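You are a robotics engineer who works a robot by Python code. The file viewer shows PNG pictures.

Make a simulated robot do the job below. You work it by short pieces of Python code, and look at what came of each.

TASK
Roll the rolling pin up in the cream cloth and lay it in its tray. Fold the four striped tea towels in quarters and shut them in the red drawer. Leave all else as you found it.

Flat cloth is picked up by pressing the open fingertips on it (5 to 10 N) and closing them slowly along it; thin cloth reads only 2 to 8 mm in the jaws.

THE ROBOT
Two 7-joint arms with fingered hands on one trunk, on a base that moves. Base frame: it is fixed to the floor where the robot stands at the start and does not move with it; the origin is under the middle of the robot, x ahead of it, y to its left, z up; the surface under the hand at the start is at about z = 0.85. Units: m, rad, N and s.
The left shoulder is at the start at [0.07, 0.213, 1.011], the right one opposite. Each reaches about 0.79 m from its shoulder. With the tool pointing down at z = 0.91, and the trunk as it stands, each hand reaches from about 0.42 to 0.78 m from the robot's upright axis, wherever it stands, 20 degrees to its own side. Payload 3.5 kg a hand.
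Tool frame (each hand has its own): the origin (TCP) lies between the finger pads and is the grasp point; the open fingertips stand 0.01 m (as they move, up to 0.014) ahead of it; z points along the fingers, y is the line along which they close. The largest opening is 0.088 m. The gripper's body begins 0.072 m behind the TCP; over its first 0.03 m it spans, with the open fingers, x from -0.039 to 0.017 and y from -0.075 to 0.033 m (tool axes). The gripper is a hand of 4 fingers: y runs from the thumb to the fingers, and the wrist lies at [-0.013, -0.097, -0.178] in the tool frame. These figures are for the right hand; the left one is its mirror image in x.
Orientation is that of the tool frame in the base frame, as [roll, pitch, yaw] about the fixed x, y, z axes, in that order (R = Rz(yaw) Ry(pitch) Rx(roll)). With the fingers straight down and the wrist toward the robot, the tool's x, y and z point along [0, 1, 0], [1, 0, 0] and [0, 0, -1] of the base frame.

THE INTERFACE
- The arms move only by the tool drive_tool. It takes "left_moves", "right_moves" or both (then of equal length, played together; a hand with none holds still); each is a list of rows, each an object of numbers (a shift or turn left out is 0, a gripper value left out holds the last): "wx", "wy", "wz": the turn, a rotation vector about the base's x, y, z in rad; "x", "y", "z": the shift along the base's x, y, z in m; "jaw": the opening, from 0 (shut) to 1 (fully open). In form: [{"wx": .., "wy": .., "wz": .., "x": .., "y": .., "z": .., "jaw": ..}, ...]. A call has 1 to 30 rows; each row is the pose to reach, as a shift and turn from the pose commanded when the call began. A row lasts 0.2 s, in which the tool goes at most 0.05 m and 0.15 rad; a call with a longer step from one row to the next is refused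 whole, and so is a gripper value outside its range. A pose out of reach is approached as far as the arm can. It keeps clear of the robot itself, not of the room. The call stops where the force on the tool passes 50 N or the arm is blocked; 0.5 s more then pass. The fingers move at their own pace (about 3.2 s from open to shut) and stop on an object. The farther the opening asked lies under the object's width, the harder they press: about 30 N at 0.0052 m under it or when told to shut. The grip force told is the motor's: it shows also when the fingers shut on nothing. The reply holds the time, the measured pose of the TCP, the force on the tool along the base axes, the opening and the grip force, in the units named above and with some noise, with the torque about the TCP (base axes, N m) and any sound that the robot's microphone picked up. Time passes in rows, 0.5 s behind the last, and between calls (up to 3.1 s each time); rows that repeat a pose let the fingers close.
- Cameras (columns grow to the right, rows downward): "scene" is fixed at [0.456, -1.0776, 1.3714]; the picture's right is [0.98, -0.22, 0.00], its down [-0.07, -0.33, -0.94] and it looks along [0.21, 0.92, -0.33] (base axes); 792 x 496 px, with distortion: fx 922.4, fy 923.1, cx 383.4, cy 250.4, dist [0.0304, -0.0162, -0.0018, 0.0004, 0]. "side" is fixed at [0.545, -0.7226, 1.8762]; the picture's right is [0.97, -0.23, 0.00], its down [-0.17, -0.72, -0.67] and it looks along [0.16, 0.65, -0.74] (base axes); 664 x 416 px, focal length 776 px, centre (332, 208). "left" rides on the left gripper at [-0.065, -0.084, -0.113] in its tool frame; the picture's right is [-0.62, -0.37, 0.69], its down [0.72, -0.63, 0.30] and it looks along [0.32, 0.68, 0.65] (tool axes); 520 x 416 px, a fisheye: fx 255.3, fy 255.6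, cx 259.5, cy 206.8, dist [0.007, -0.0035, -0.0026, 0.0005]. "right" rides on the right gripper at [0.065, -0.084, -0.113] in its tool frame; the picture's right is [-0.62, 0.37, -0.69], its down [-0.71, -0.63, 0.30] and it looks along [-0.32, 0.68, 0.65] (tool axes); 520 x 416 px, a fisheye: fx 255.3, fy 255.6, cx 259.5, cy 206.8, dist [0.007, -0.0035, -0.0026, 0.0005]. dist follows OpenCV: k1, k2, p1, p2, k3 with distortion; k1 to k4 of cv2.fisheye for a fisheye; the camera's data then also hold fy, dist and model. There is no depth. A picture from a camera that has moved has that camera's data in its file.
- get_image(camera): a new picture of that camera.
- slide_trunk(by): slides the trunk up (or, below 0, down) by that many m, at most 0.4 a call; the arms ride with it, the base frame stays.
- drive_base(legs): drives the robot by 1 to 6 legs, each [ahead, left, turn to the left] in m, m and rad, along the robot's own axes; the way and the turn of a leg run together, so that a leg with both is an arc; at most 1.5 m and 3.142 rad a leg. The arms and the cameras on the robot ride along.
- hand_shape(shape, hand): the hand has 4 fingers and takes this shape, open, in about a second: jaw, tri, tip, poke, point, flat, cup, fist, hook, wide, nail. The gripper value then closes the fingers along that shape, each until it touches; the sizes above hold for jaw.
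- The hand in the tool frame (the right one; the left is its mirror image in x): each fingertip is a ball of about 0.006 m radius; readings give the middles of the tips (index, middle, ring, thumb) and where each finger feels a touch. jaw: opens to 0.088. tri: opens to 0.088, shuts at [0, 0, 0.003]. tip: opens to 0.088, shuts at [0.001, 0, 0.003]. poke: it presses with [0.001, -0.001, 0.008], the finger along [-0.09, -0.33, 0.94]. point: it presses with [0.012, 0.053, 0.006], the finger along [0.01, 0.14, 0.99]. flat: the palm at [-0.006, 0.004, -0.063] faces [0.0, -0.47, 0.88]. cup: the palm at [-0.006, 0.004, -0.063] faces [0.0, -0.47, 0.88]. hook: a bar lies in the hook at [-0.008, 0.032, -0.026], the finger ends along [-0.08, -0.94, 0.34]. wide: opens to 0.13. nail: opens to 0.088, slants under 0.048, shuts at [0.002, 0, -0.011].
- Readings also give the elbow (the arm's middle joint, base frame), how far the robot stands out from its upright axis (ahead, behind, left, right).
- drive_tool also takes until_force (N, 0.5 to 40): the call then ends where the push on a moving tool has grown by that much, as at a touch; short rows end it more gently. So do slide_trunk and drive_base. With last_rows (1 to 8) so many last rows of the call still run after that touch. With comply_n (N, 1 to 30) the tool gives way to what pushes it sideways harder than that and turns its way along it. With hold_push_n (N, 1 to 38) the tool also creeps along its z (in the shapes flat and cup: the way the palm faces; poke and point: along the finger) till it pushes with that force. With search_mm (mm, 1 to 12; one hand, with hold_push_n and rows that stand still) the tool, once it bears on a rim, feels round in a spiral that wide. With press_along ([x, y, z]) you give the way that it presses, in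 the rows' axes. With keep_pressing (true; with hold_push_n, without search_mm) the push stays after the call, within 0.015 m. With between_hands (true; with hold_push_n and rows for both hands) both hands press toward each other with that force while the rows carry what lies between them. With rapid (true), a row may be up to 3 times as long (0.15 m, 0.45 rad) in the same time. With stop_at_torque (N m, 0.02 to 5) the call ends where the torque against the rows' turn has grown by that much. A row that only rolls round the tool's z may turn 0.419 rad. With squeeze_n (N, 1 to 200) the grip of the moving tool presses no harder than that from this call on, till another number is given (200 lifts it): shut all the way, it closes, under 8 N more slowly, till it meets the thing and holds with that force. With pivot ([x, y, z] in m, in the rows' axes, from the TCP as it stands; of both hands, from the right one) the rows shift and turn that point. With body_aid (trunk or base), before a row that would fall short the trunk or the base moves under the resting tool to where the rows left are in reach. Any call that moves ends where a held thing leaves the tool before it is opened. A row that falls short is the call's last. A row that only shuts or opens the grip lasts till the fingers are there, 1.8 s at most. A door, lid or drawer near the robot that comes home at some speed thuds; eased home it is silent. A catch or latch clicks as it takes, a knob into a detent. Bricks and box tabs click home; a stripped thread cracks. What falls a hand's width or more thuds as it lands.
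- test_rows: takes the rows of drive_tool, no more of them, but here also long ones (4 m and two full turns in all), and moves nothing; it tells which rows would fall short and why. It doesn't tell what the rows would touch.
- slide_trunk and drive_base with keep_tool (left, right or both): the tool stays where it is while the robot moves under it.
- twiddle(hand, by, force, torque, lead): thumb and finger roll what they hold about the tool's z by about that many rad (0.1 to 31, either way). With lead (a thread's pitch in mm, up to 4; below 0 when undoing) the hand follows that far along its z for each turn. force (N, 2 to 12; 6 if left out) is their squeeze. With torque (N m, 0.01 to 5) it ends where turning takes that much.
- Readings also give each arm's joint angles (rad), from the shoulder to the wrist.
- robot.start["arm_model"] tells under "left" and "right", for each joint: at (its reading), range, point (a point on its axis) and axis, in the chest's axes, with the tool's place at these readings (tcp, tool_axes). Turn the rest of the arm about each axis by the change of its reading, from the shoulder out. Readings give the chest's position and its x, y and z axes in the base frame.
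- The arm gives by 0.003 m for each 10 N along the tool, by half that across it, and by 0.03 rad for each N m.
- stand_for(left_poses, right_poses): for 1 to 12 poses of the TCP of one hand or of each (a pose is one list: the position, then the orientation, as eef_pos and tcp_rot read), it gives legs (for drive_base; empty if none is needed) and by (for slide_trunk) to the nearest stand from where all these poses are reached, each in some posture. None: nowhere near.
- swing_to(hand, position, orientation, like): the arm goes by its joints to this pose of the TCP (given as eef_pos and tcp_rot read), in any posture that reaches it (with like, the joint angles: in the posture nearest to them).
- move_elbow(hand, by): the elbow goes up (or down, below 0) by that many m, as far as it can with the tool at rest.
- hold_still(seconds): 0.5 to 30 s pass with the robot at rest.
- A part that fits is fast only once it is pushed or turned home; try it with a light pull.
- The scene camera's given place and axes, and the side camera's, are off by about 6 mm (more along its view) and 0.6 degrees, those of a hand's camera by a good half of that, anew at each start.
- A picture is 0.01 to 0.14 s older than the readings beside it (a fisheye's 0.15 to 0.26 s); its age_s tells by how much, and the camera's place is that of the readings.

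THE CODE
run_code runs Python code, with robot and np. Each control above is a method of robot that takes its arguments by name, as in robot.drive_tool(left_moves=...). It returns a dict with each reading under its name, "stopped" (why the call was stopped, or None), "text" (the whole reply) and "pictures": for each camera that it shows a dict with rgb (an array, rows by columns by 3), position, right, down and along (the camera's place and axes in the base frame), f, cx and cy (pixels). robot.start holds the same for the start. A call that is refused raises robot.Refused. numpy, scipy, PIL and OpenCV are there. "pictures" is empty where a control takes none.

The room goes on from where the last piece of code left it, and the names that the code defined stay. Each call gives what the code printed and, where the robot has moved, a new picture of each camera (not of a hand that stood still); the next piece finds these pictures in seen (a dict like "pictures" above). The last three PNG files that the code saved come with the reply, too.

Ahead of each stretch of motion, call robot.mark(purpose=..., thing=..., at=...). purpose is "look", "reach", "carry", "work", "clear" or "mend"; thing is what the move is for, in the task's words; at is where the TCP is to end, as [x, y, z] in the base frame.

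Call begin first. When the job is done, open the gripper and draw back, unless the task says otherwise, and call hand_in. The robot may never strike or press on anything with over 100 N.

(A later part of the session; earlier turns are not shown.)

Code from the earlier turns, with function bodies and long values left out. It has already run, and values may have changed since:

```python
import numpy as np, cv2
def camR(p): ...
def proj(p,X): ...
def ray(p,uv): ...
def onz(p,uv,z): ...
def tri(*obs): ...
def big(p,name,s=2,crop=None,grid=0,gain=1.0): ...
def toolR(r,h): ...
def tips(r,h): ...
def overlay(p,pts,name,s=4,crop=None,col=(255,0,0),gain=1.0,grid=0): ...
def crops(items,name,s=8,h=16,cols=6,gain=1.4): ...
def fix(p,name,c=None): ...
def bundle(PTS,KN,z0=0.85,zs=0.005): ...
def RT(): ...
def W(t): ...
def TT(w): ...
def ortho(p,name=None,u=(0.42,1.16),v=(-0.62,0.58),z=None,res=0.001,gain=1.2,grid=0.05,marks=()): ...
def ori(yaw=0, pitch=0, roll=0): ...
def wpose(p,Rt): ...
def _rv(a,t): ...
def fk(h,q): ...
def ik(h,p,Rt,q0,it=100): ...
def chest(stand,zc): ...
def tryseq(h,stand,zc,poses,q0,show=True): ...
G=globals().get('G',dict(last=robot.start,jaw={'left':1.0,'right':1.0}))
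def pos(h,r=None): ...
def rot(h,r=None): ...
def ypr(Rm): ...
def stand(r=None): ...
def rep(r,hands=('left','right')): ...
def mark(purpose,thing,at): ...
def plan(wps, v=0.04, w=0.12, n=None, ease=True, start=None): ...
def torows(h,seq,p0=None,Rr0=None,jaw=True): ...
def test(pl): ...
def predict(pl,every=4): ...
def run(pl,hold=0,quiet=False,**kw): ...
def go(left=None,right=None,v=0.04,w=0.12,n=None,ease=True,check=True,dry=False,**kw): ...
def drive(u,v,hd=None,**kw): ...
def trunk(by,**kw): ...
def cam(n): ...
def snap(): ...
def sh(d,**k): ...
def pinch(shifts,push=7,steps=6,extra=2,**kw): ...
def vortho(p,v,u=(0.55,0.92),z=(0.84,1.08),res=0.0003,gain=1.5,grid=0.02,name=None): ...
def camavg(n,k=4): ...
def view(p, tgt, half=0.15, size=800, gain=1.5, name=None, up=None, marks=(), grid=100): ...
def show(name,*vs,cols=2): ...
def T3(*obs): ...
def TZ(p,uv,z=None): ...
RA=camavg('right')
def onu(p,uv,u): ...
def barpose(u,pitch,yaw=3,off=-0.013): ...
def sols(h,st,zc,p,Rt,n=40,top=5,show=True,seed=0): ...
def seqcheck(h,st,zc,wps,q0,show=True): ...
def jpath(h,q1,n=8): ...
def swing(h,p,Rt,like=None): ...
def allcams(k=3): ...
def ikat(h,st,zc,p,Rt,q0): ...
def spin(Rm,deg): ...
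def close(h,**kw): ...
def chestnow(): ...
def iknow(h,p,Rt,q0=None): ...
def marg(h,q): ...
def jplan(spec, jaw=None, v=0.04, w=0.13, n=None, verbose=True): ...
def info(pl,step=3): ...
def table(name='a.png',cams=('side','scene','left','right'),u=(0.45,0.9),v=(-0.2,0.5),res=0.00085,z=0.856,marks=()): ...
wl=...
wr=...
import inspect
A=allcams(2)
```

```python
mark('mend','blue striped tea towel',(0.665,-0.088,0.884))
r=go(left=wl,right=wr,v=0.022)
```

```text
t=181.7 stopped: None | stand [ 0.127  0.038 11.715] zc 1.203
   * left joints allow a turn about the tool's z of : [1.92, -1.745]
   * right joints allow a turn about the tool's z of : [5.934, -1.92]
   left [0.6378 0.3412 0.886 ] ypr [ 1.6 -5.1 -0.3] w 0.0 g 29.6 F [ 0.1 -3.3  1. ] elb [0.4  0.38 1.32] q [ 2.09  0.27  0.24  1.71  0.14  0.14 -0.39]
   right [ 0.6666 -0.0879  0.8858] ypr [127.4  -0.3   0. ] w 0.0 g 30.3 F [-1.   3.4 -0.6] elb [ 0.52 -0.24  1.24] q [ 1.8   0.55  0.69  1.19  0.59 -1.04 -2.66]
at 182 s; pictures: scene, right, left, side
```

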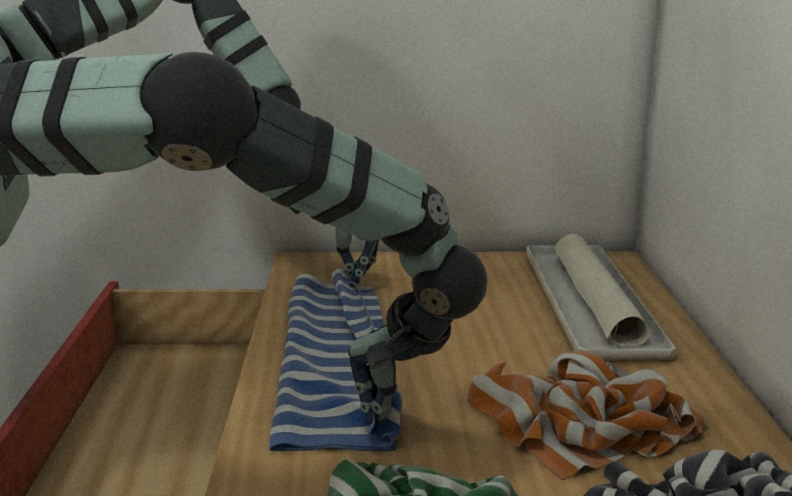

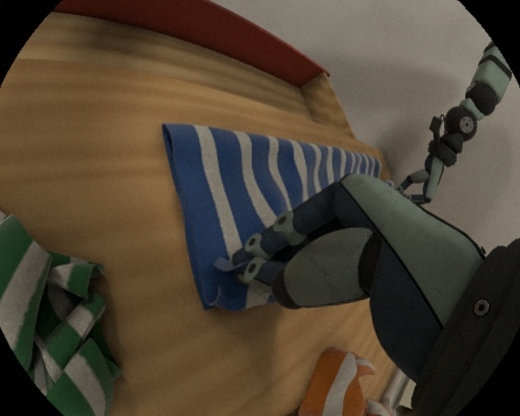

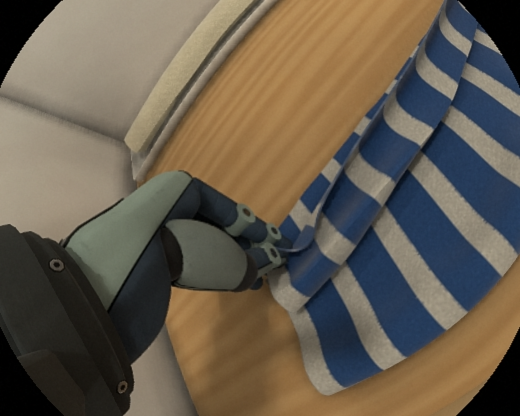

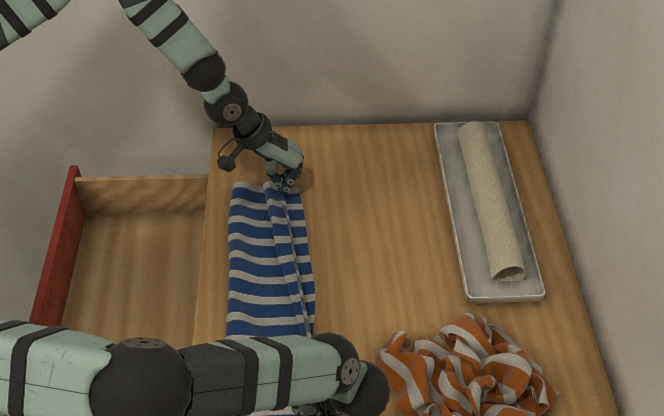

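```python
A=allcams(2)
show('b.png',view(A['scene'],(0.62,0.12,0.88),0.26),view(A['side'],(0.62,0.15,0.88),0.28))
table((0.45,0.80),(-0.2,0.45),0.0008,0.858)
```

```text
Traceback (most recent call last):
  File "code95", line 4, in <module>
    table((0.45,0.80),(-0.2,0.45),0.0008,0.858)
    ~~~~~^^^^^^^^^^^^^^^^^^^^^^^^^^^^^^^^^^^^^^
  File "code87", line 7, in table
    show(name,*[ortho(A[n],None,u=u,v=v,res=res,z=z,gain=1.5,marks=marks) for n in cams])
                      ~^^^
KeyError: -0.2
at 182 s; pictures: b.png
```

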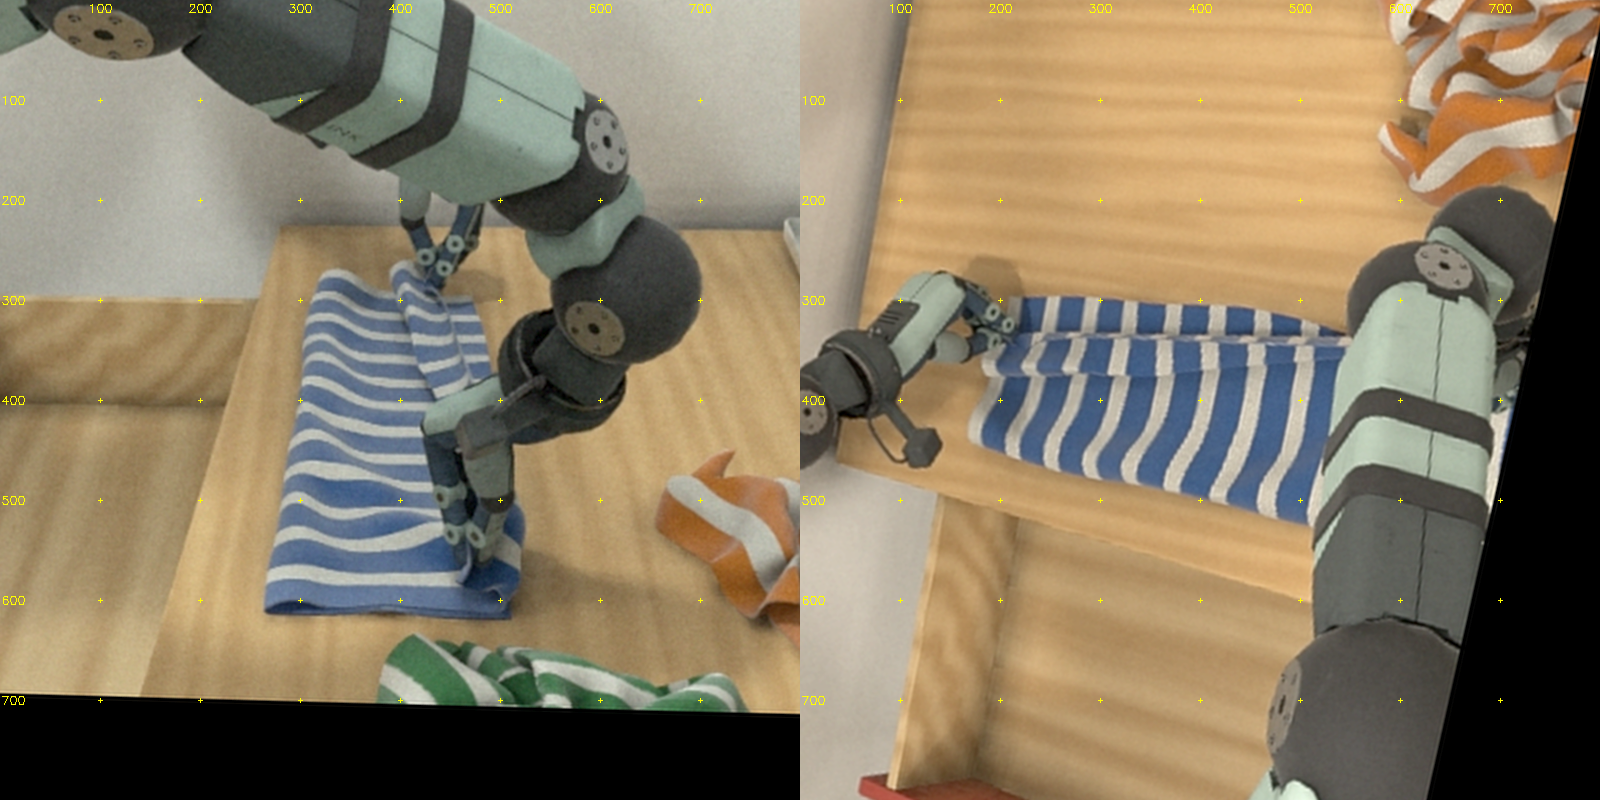

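```python
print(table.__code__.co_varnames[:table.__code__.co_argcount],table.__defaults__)
table(u=(0.45,0.80),v=(-0.2,0.45),res=0.0008,z=0.858)
show('c.png',view(A['left'],(0.61,0.34,0.87),0.11),view(A['right'],(0.64,-0.08,0.87),0.11),view(A['scene'],(0.61,0.34,0.87),0.11),view(A['scene'],(0.64,-0.08,0.87),0.11))
```

```text
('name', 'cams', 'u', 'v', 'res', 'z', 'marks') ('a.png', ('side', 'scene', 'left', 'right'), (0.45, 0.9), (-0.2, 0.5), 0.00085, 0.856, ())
at 182 s; pictures: a.png, c.png
```

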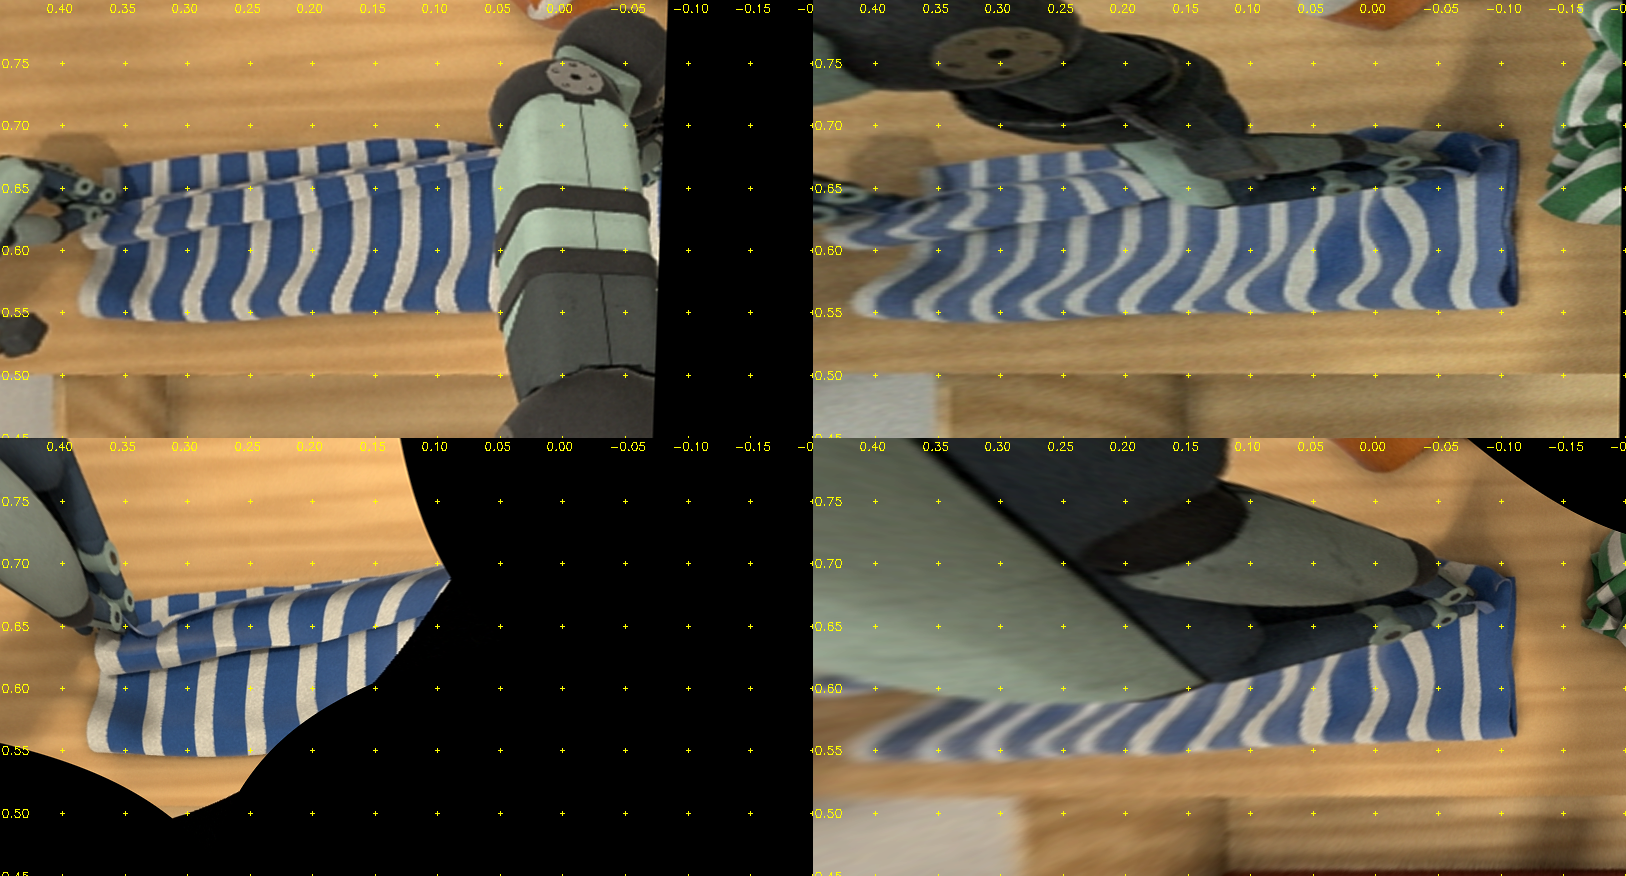

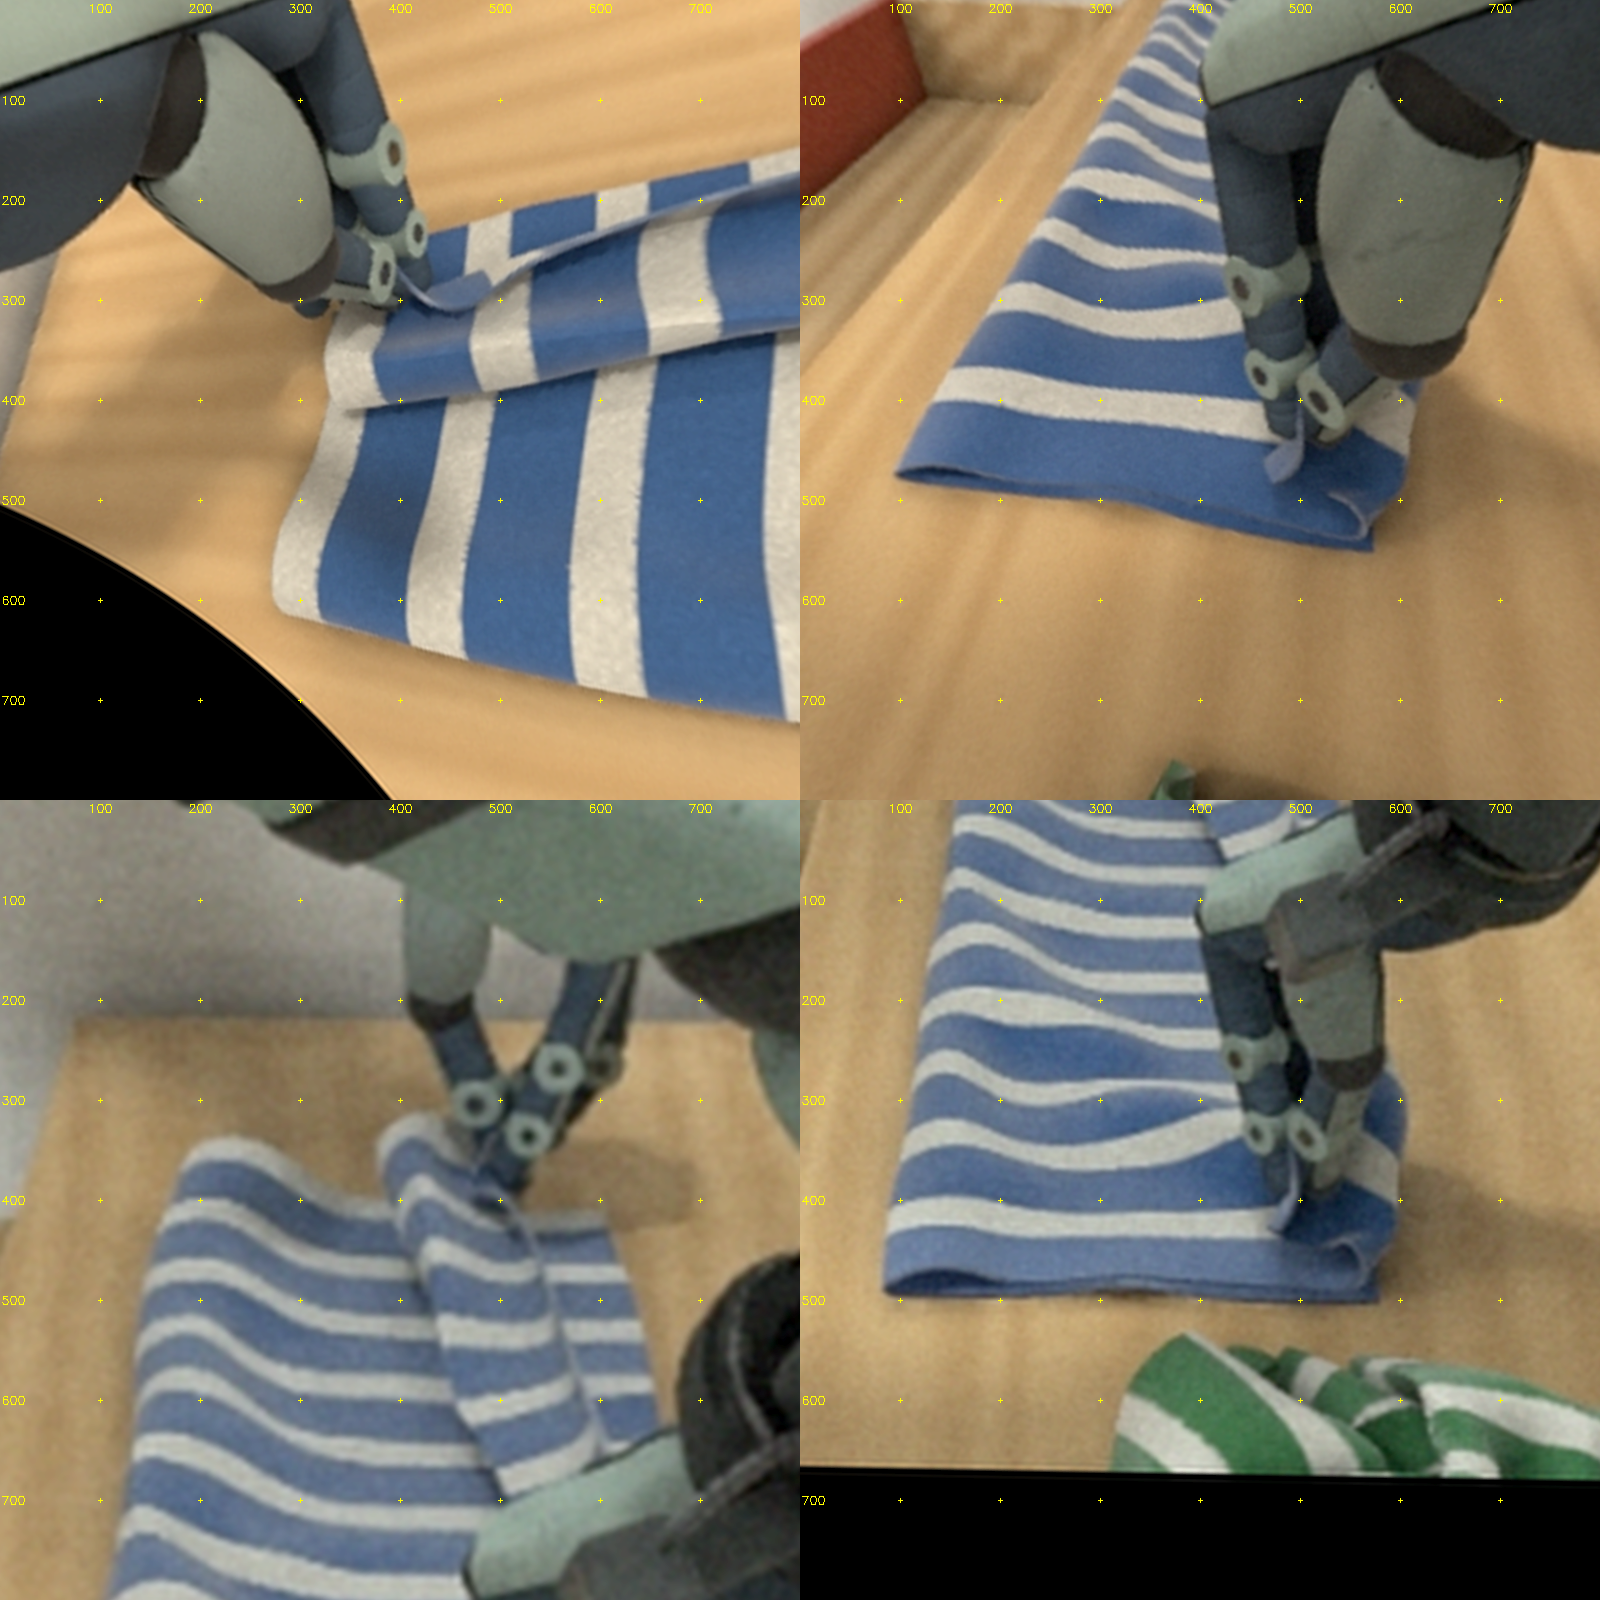

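```python
import time
from scipy.interpolate import PchipInterpolator
def sim2d(X0,paths,L,Lg,T,mu=0.6,clamp=0.0,dt=2e-4,damp=6.0,keep=8):
    # X0 (B,N,2) ; node 0 held ; paths: function t-> (B,2); unit mass per length
    X=X0.copy(); B,N,_=X.shape; ds=(np.asarray(L,float)/(N-1)).reshape(-1,1)*np.ones((B,1)); m=ds[...,None]
    kb=(9.81*np.asarray(Lg,float).reshape(-1,1)**3/ds)*np.ones((B,1)); ks=0.2*ds/dt**2
    V=np.zeros_like(X); n=int(T/dt); out=[]
    P=paths(np.arange(n+1)*dt)
    for k in range(n):
        E=X[:,1:]-X[:,:-1]; l=np.sqrt((E*E).sum(-1)); t=E/l[...,None]
        dv=((V[:,1:]-V[:,:-1])*t).sum(-1)
        f=(ks*(l-ds)+0.1*ds/dt*dv)[...,None]*t
        a=np.arctan2(t[:,:-1,0]*t[:,1:,1]-t[:,:-1,1]*t[:,1:,0],(t[:,:-1]*t[:,1:]).sum(-1))
        M=np.zeros((B,N)); M[:,1:-1]=kb*a
        if clamp: M[:,0]=clamp*kb[:,0]*np.arctan2(t[:,0,0],-t[:,0,1])
        s=(M[:,:-1]-M[:,1:])/l
        f=f+s[...,None]*np.stack([-t[...,1],t[...,0]],-1)
        F=np.zeros_like(X); F[:,:-1]+=f; F[:,1:]-=f
        V=(V+dt*F/m)*(1-damp*dt); V[...,1]-=9.81*dt
        pen=np.maximum(0,-(X[...,1]/dt+V[...,1])); V[...,1]+=pen
        V[...,0]-=np.sign(V[...,0])*np.minimum(np.abs(V[...,0]),mu*pen)
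        V[:,0]=(P[k+1]-X[:,0])/dt
        X=X+dt*V
        if (k+1)%(n//keep)==0: out.append(X.copy())
    return out
def mkpaths(ws,T,hold=0.3):
    sp=[]
    for w in ws:
        w=np.array(w,float); s=np.r_[0,np.cumsum(np.linalg.norm(np.diff(w,axis=0),axis=1)+1e-6)]; sp.append(PchipInterpolator(s/s[-1],w))
    return lambda t: np.stack([f(np.clip(t/(T-hold),0,1)) for f in sp],1)
def Lshape(hand,L,N,sgn=1):
    s=np.linspace(0,L,N); return np.stack([hand[0]+sgn*np.maximum(0,s-hand[1]),np.maximum(0,hand[1]-s)],-1)
def draw2d(out,name='s.png',x0=0.40,x1=0.80,h=0.2,sc=1300,cols=3,labels=None):
    ims=[]
    for b in range(out[0].shape[0]):
        im=np.full((int(h*sc)+25,int((x1-x0)*sc),3),255,np.uint8)
        for x in np.arange(np.ceil(x0/0.05)*0.05,x1,0.05):
            cv2.line(im,(int((x-x0)*sc),0),(int((x-x0)*sc),int(h*sc)+5),(220,220,220),1); cv2.putText(im,'%.2f'%x,(int((x-x0)*sc)-12,int(h*sc)+20),0,0.4,(0,0,0),1)
        for i,X in enumerate(out):
            p=np.stack([(X[b,:,0]-x0)*sc,(h-X[b,:,1])*sc],-1).astype(np.int32)
            cv2.polylines(im,[p],False,(255,0,0) if i==len(out)-1 else (120,120,220),2 if i==len(out)-1 else 1,cv2.LINE_AA)
        if labels: cv2.putText(im,labels[b],(5,15),0,0.45,(0,0,0),1)
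        ims.append(im)
    show(name,*ims,cols=cols)
t0=time.time()
arc=[(0.485,0.135),(0.535,0.129),(0.6,0.089),(0.638,0.023)]
tri_=[(0.485,0.135),(0.55,0.08),(0.60,0.035),(0.645,0.015)]
cases=[(arc,L,Lg) for L in (0.295,0.31) for Lg in (0.012,0.016,0.02)]+[(tri_,L,Lg) for L in (0.295,0.31) for Lg in (0.012,0.016,0.02)]
N=25
X0=np.array([Lshape((0.662-(L-0.135)-0.01,0.135),L,N) for w,L,Lg in cases])
ws=[[(X0[i,0,0],0.135)]+list(c[0]) for i,c in enumerate(cases)]
out=sim2d(X0,mkpaths(ws,2.4),[c[1] for c in cases],[c[2] for c in cases],2.4)
draw2d(out,labels=['L %.3f Lg %.3f spine %.3f hem %.3f'%(c[1],c[2],out[-1][i,:,0].min(),out[-1][i,-1,0]) for i,c in enumerate(cases)])
print(time.time()-t0)
```

```text
1.054678201675415
at 182 s; pictures: s.png
```

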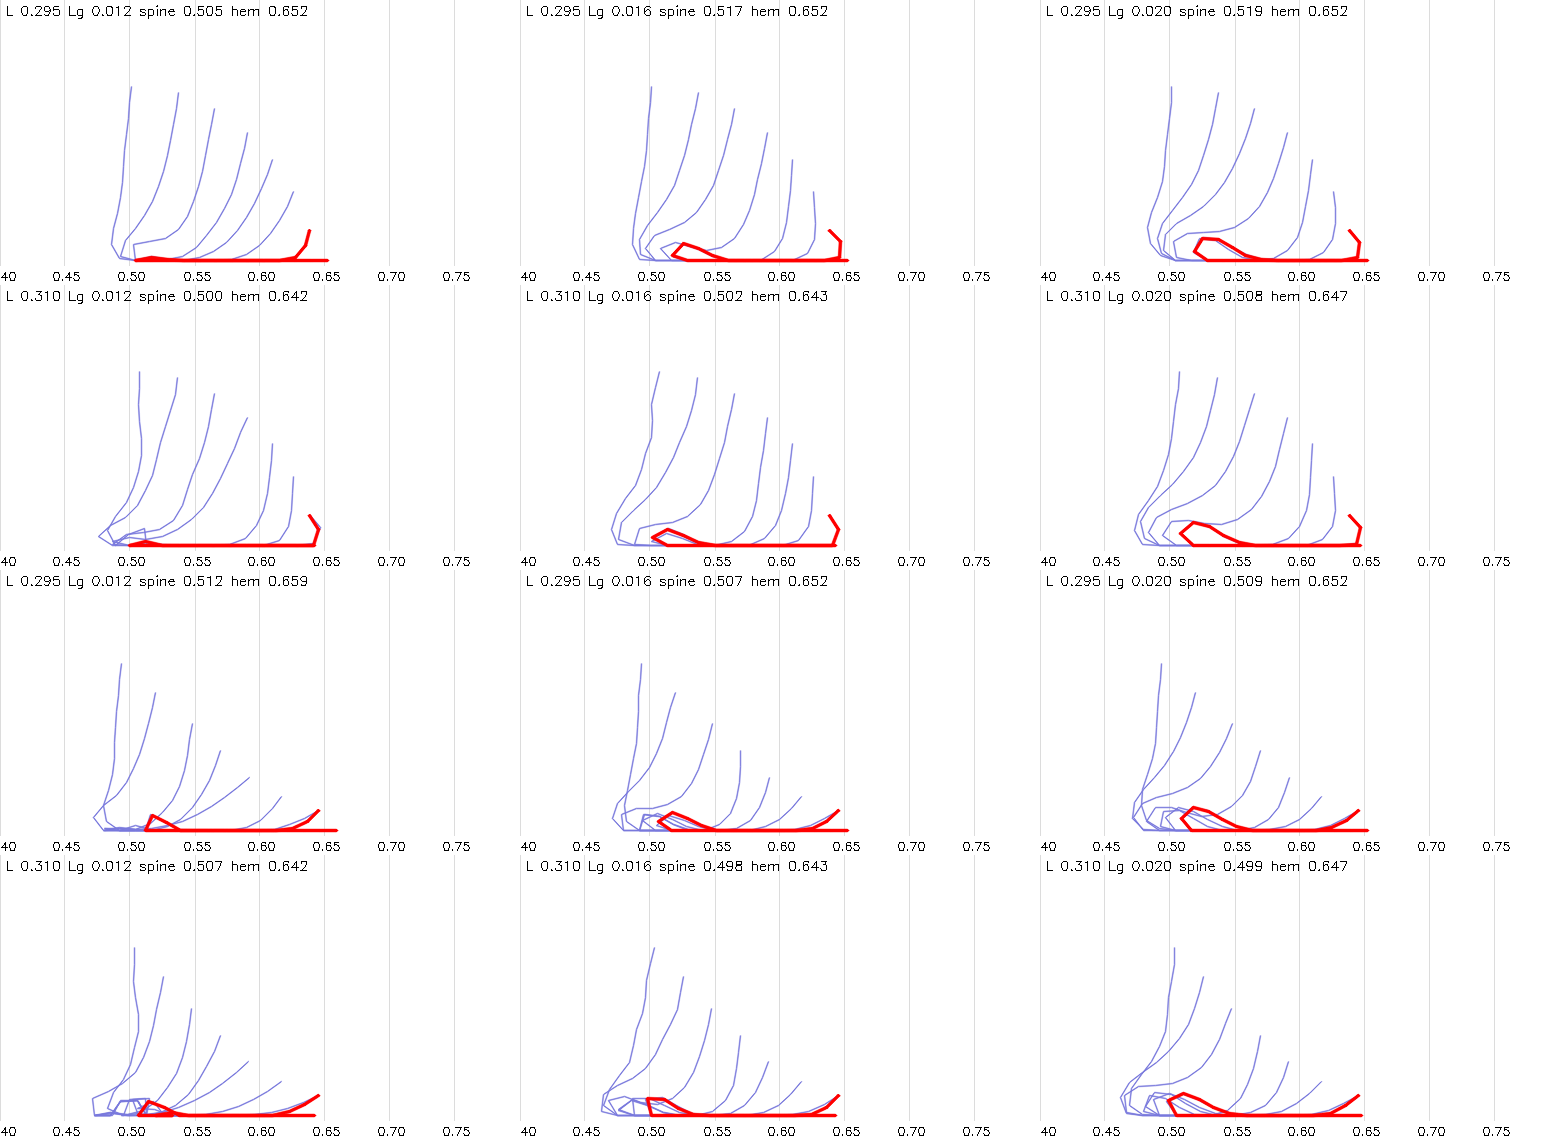

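```python
wl=[((0.585,0.341,0.945),ori(0,-7,0)),((0.492,0.341,1.003),ori(-8,-12,0)),((0.545,0.341,0.942),ori(-4,-9,0)),((0.597,0.341,0.897),ori(0,-6,0)),((0.642,0.341,0.877),ori(2,-3,0))]
wr=[((0.613,-0.085,0.945),ori(125,0,0)),((0.520,-0.083,1.003),ori(122,0,0)),((0.573,-0.085,0.942),ori(123,0,0)),((0.626,-0.087,0.897),ori(125,0,0)),((0.672,-0.088,0.876),ori(127,0,0))]
pl=go(left=wl,right=wr,v=0.022,dry=True)
print([tuple(a[0][[0,2]].round(3)) for a in pl['left']])
mark('mend','blue striped tea towel',(0.672,-0.088,0.876))
r=run(pl)
```

```text
19 rows ['every row is in reach']
  predict left max err 0.0002 elbow max v 0.405 end [0.4  0.39 1.31] q [ 2.05  0.27  0.25  1.7   0.14  0.2  -0.4 ]
  predict right max err 0.0002 elbow max v -0.233 end [ 0.53 -0.23  1.23] q [ 1.75  0.52  0.68  1.12  0.57 -1.08 -2.67]
[(np.float64(0.63), np.float64(0.897)), (np.float64(0.616), np.float64(0.914)), (np.float64(0.602), np.float64(0.929)), (np.float64(0.586), np.float64(0.944)), (np.float64(0.567), np.float64(0.958)), (np.float64(0.544), np.float64(0.973)), (np.float64(0.52), np.float64(0.987)), (np.float64(0.501), np.float64(0.998)), (np.float64(0.492), np.float64(1.003)), (np.float64(0.497), np.float64(0.997)), (np.float64(0.511), np.float64(0.98)), (np.float64(0.529), np.float64(0.959)), (np.float64(0.547), np.float64(0.94)), (np.float64(0.562), np.float64(0.925)), (np.float64(0.578), np.float64(0.911)), (np.float64(0.595), np.float64(0.898)), (np.float64(0.613), np.float64(0.888)), (np.float64(0.633), np.float64(0.88)), (np.float64(0.642), np.float64(0.877))]
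t=186.0 stopped: None | stand [ 0.127  0.038 11.715] zc 1.202
   * left joints allow a turn about the tool's z of : [1.92, -1.745]
   * right joints allow a turn about the tool's z of : [6.109, -1.92]
   left [0.6431 0.3415 0.8767] ypr [ 2.  -3.   0.1] w 0.0 g 30.5 F [ 0.4 -3.4  0.5] elb [0.4  0.39 1.31] q [ 2.06  0.28  0.25  1.7   0.14  0.21 -0.4 ]
   right [ 0.672  -0.0881  0.8766] ypr [126.9   0.2   0.3] w 0.0 g 29.6 F [-1.5  3.9 -0.6] elb [ 0.52 -0.24  1.23] q [ 1.76  0.53  0.68  1.13  0.57 -1.07 -2.66]
at 186 s; pictures: scene, right, left, side
```

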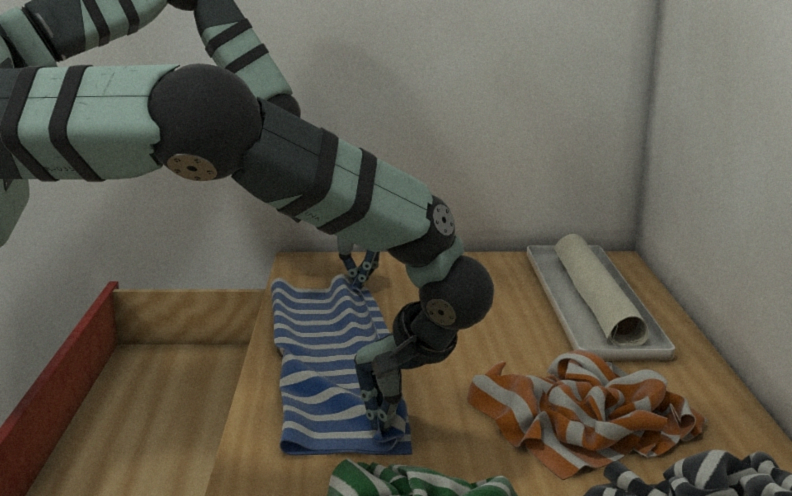

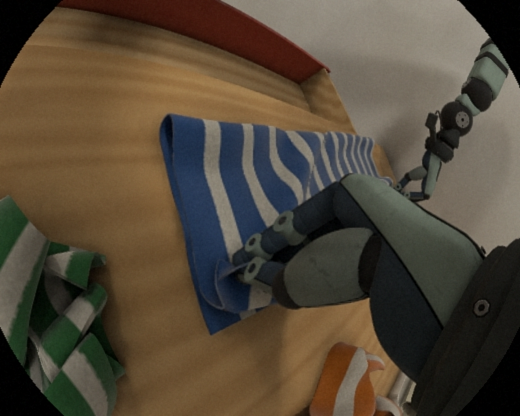

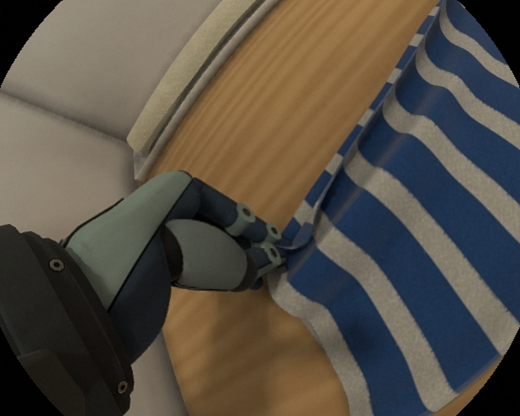

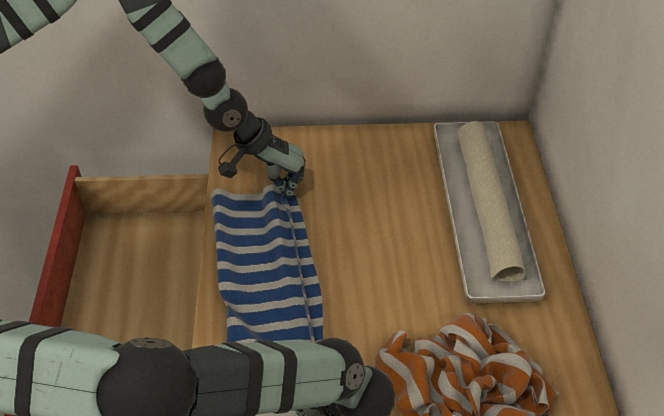

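```python
A=allcams(2)
table(u=(0.45,0.80),v=(-0.2,0.45),res=0.0008,z=0.858)
show('c.png',view(A['left'],(0.61,0.34,0.87),0.11),view(A['right'],(0.64,-0.08,0.87),0.11),view(A['scene'],(0.61,0.34,0.87),0.11),view(A['scene'],(0.64,-0.08,0.87),0.11))
```

```text
at 186 s; pictures: a.png, c.png
```

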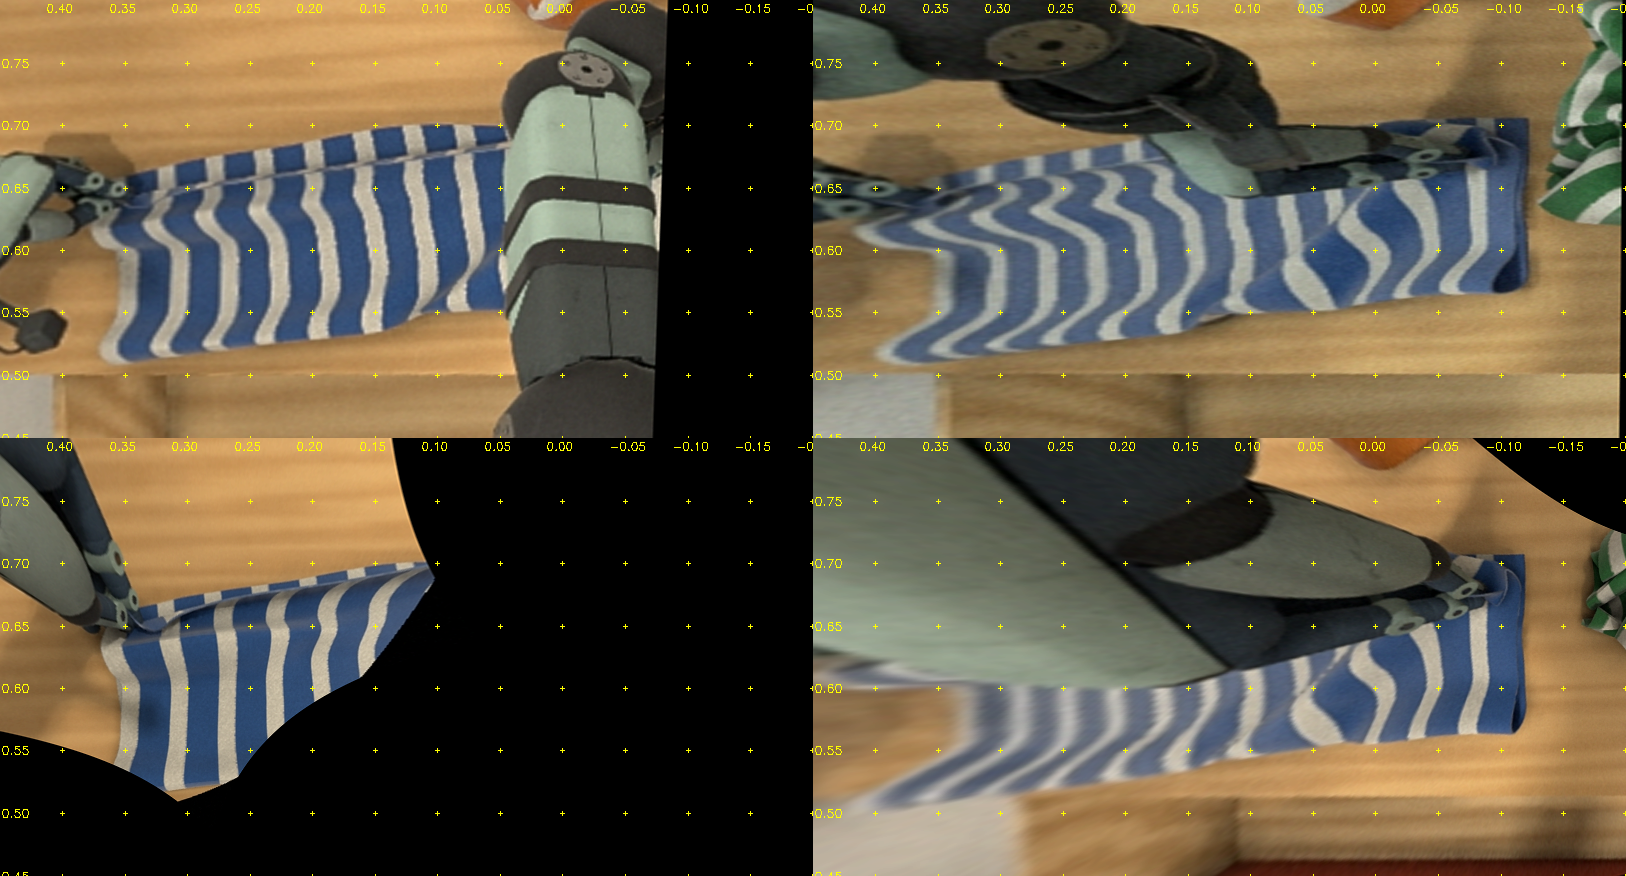

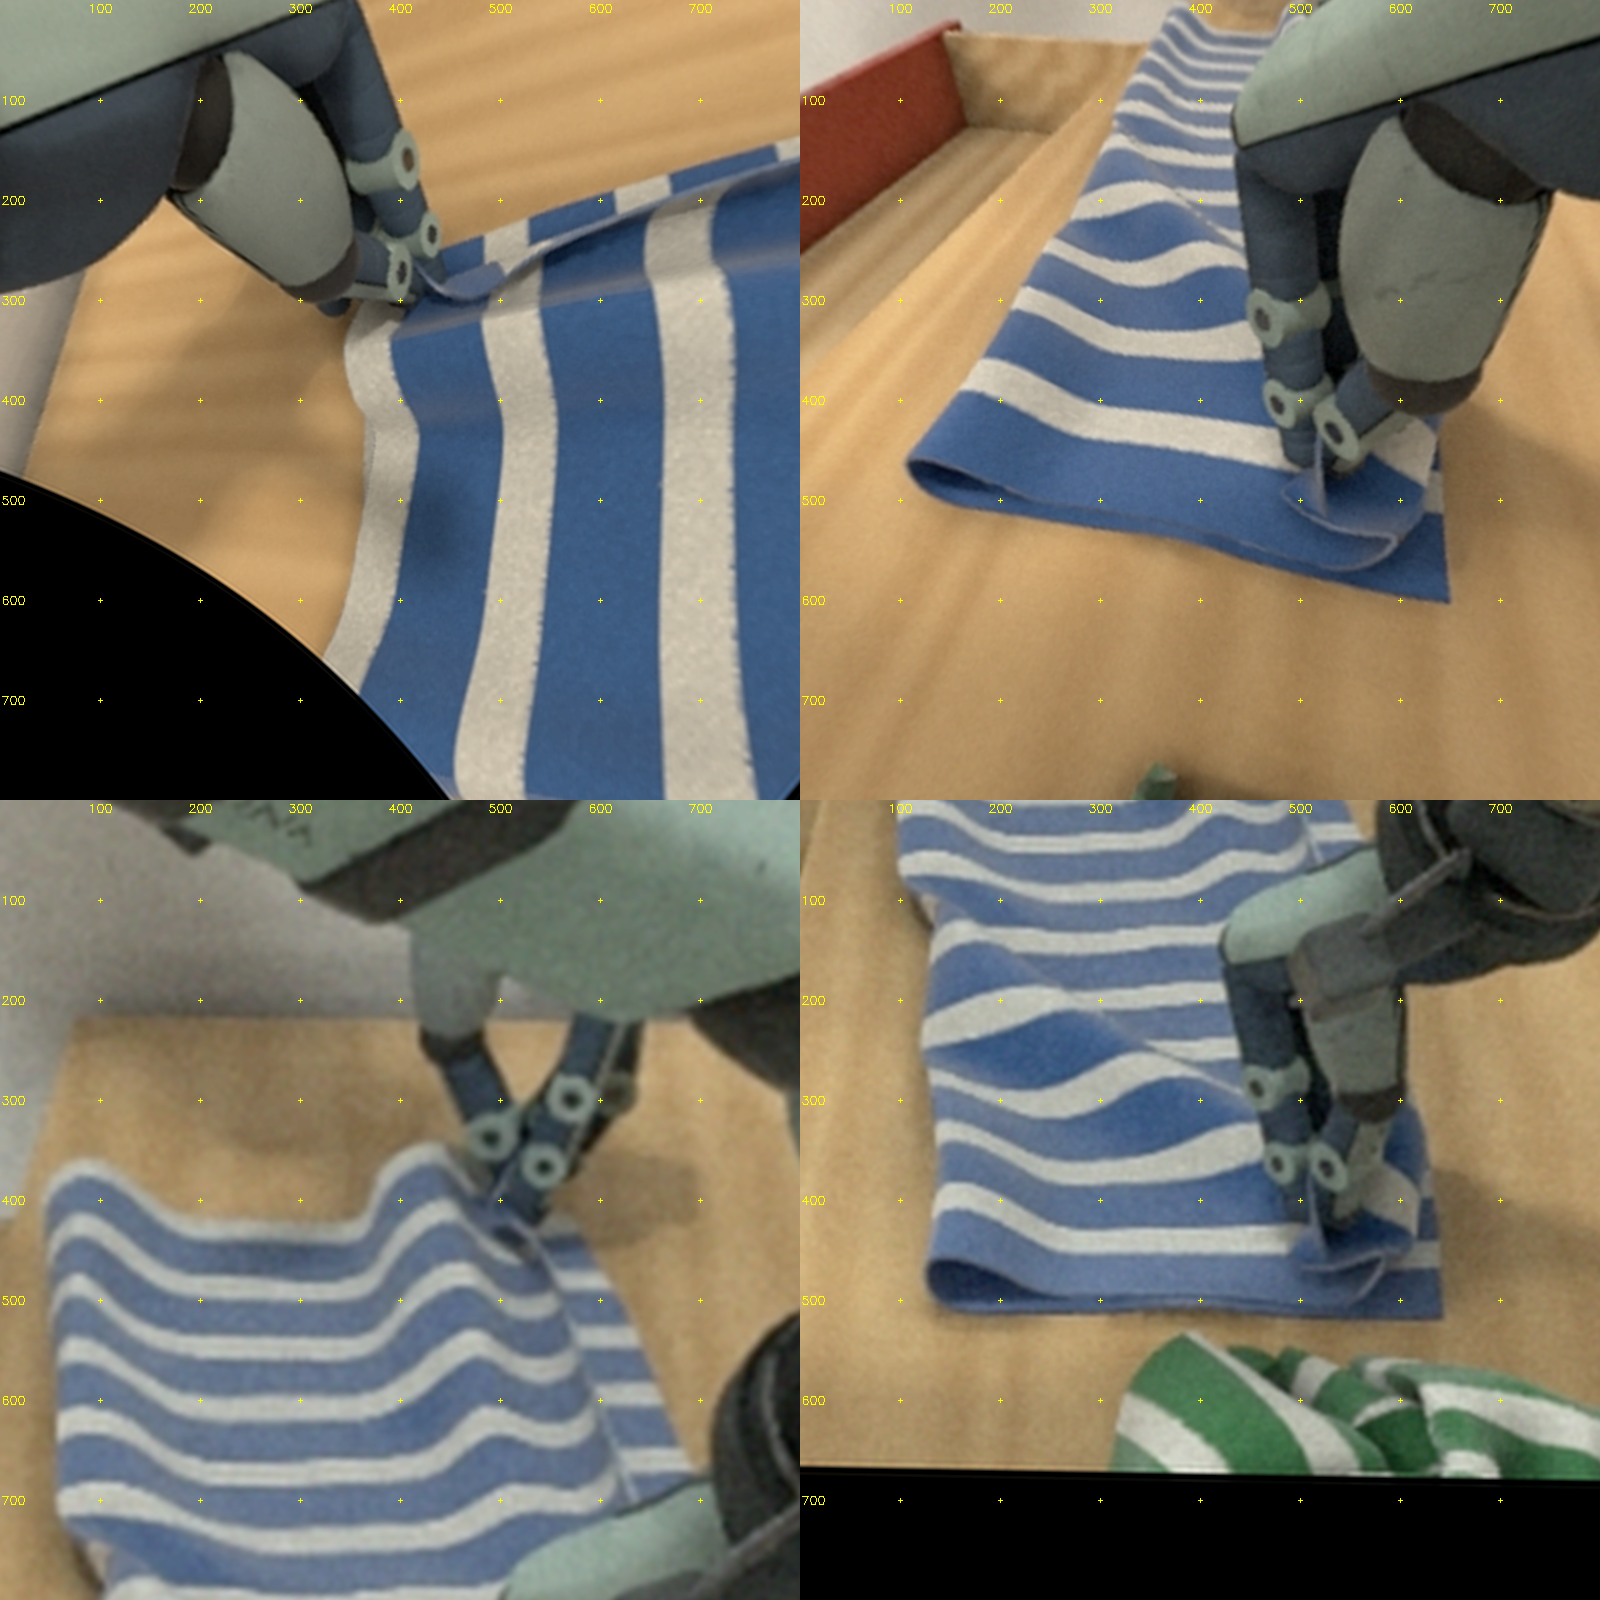

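```python
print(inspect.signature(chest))
st=stand()
ql=G['last']['left_joint angles']; qr=G['last']['right_joint angles']
for h,q0,yw in (('left',ql,-84),('right',qr,96)):
    s=1 if h=='left' else -1
    for st_ in (st,(0.05,0.038,11.7),(-0.03,0.038,11.7)):
        for v0,v1 in ((0.10,0.33),(0.36,0.13),(0.0,-0.22),(-0.24,0.0)):
            w_=[((0.615,0.12,0.95),ori(yw,0,0)),((0.615,0.12,0.865),ori(yw,0,0)),((0.60,0.12,1.11),ori(yw,0,0)),((0.38,v0,1.0),ori(-90*s,0,0)),((0.38,v1,0.755),ori(-90*s,0,0))]
            print(h,np.round(st_,2),v0,v1,end=' ')
            q,me,mm=seqcheck(h,st_,1.2,w_,q0,show=False); print('err %.3f m %.2f'%(me,mm),q.round(2))
```

```text
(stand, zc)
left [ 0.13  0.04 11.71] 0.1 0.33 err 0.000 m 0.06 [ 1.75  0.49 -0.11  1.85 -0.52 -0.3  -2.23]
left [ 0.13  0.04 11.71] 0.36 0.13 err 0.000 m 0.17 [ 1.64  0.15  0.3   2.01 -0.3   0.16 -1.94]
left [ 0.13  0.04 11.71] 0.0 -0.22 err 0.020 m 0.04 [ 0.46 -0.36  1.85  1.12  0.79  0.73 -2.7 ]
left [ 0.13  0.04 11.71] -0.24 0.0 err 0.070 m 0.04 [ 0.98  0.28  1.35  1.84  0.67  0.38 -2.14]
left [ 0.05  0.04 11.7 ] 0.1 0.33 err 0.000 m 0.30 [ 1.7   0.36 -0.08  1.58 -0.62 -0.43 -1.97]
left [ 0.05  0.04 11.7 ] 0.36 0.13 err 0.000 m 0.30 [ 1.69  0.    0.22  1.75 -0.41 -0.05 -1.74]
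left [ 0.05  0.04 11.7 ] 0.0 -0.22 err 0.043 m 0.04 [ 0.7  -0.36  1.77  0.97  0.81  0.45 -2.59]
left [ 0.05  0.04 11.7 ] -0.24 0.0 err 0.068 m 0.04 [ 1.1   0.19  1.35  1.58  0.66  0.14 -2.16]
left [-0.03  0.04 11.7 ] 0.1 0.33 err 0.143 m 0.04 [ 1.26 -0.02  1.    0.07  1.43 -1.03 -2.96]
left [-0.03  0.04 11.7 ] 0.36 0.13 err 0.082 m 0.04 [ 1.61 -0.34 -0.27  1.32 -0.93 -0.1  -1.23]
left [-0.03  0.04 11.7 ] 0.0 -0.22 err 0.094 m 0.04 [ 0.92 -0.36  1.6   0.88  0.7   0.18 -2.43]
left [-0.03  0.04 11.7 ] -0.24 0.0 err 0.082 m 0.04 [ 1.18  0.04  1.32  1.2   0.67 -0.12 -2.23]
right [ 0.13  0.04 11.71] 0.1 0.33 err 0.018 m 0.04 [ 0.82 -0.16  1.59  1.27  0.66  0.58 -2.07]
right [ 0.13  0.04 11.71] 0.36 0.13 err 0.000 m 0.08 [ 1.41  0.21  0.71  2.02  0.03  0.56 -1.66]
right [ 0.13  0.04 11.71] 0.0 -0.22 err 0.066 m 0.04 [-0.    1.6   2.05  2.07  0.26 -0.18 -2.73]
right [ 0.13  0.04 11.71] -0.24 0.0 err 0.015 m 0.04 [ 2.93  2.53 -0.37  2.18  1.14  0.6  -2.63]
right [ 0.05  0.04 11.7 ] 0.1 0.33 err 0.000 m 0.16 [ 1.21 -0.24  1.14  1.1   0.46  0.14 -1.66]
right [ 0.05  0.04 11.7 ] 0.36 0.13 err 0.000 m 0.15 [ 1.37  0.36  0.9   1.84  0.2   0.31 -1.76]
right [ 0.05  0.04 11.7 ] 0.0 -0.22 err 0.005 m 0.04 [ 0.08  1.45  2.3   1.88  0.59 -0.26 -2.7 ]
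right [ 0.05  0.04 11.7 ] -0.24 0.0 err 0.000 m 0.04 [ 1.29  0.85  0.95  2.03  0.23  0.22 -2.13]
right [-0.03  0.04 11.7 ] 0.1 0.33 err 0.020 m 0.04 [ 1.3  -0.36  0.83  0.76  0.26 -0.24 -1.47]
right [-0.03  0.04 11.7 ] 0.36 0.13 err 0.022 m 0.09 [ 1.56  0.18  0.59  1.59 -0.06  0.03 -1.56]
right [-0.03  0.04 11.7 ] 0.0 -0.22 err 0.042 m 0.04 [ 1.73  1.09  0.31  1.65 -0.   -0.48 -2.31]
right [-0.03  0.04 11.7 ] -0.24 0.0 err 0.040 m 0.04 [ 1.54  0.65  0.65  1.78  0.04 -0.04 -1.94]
at 186 s; pictures: none, as the robot has not moved
```

```python
print(TT(RA['position']))
show('c.png',view(RA,(0.69,-0.28,0.87),0.19,gain=1.7),view(RA,(0.92,-0.04,0.87),0.19,gain=1.7),view(RA,(0.98,-0.27,0.87),0.19,gain=2.2),view(A['scene'],(0.92,-0.04,0.87),0.19))
```

```text
[ 0.67252987 -0.0630733   1.15307166]
at 186 s; pictures: c.png
```

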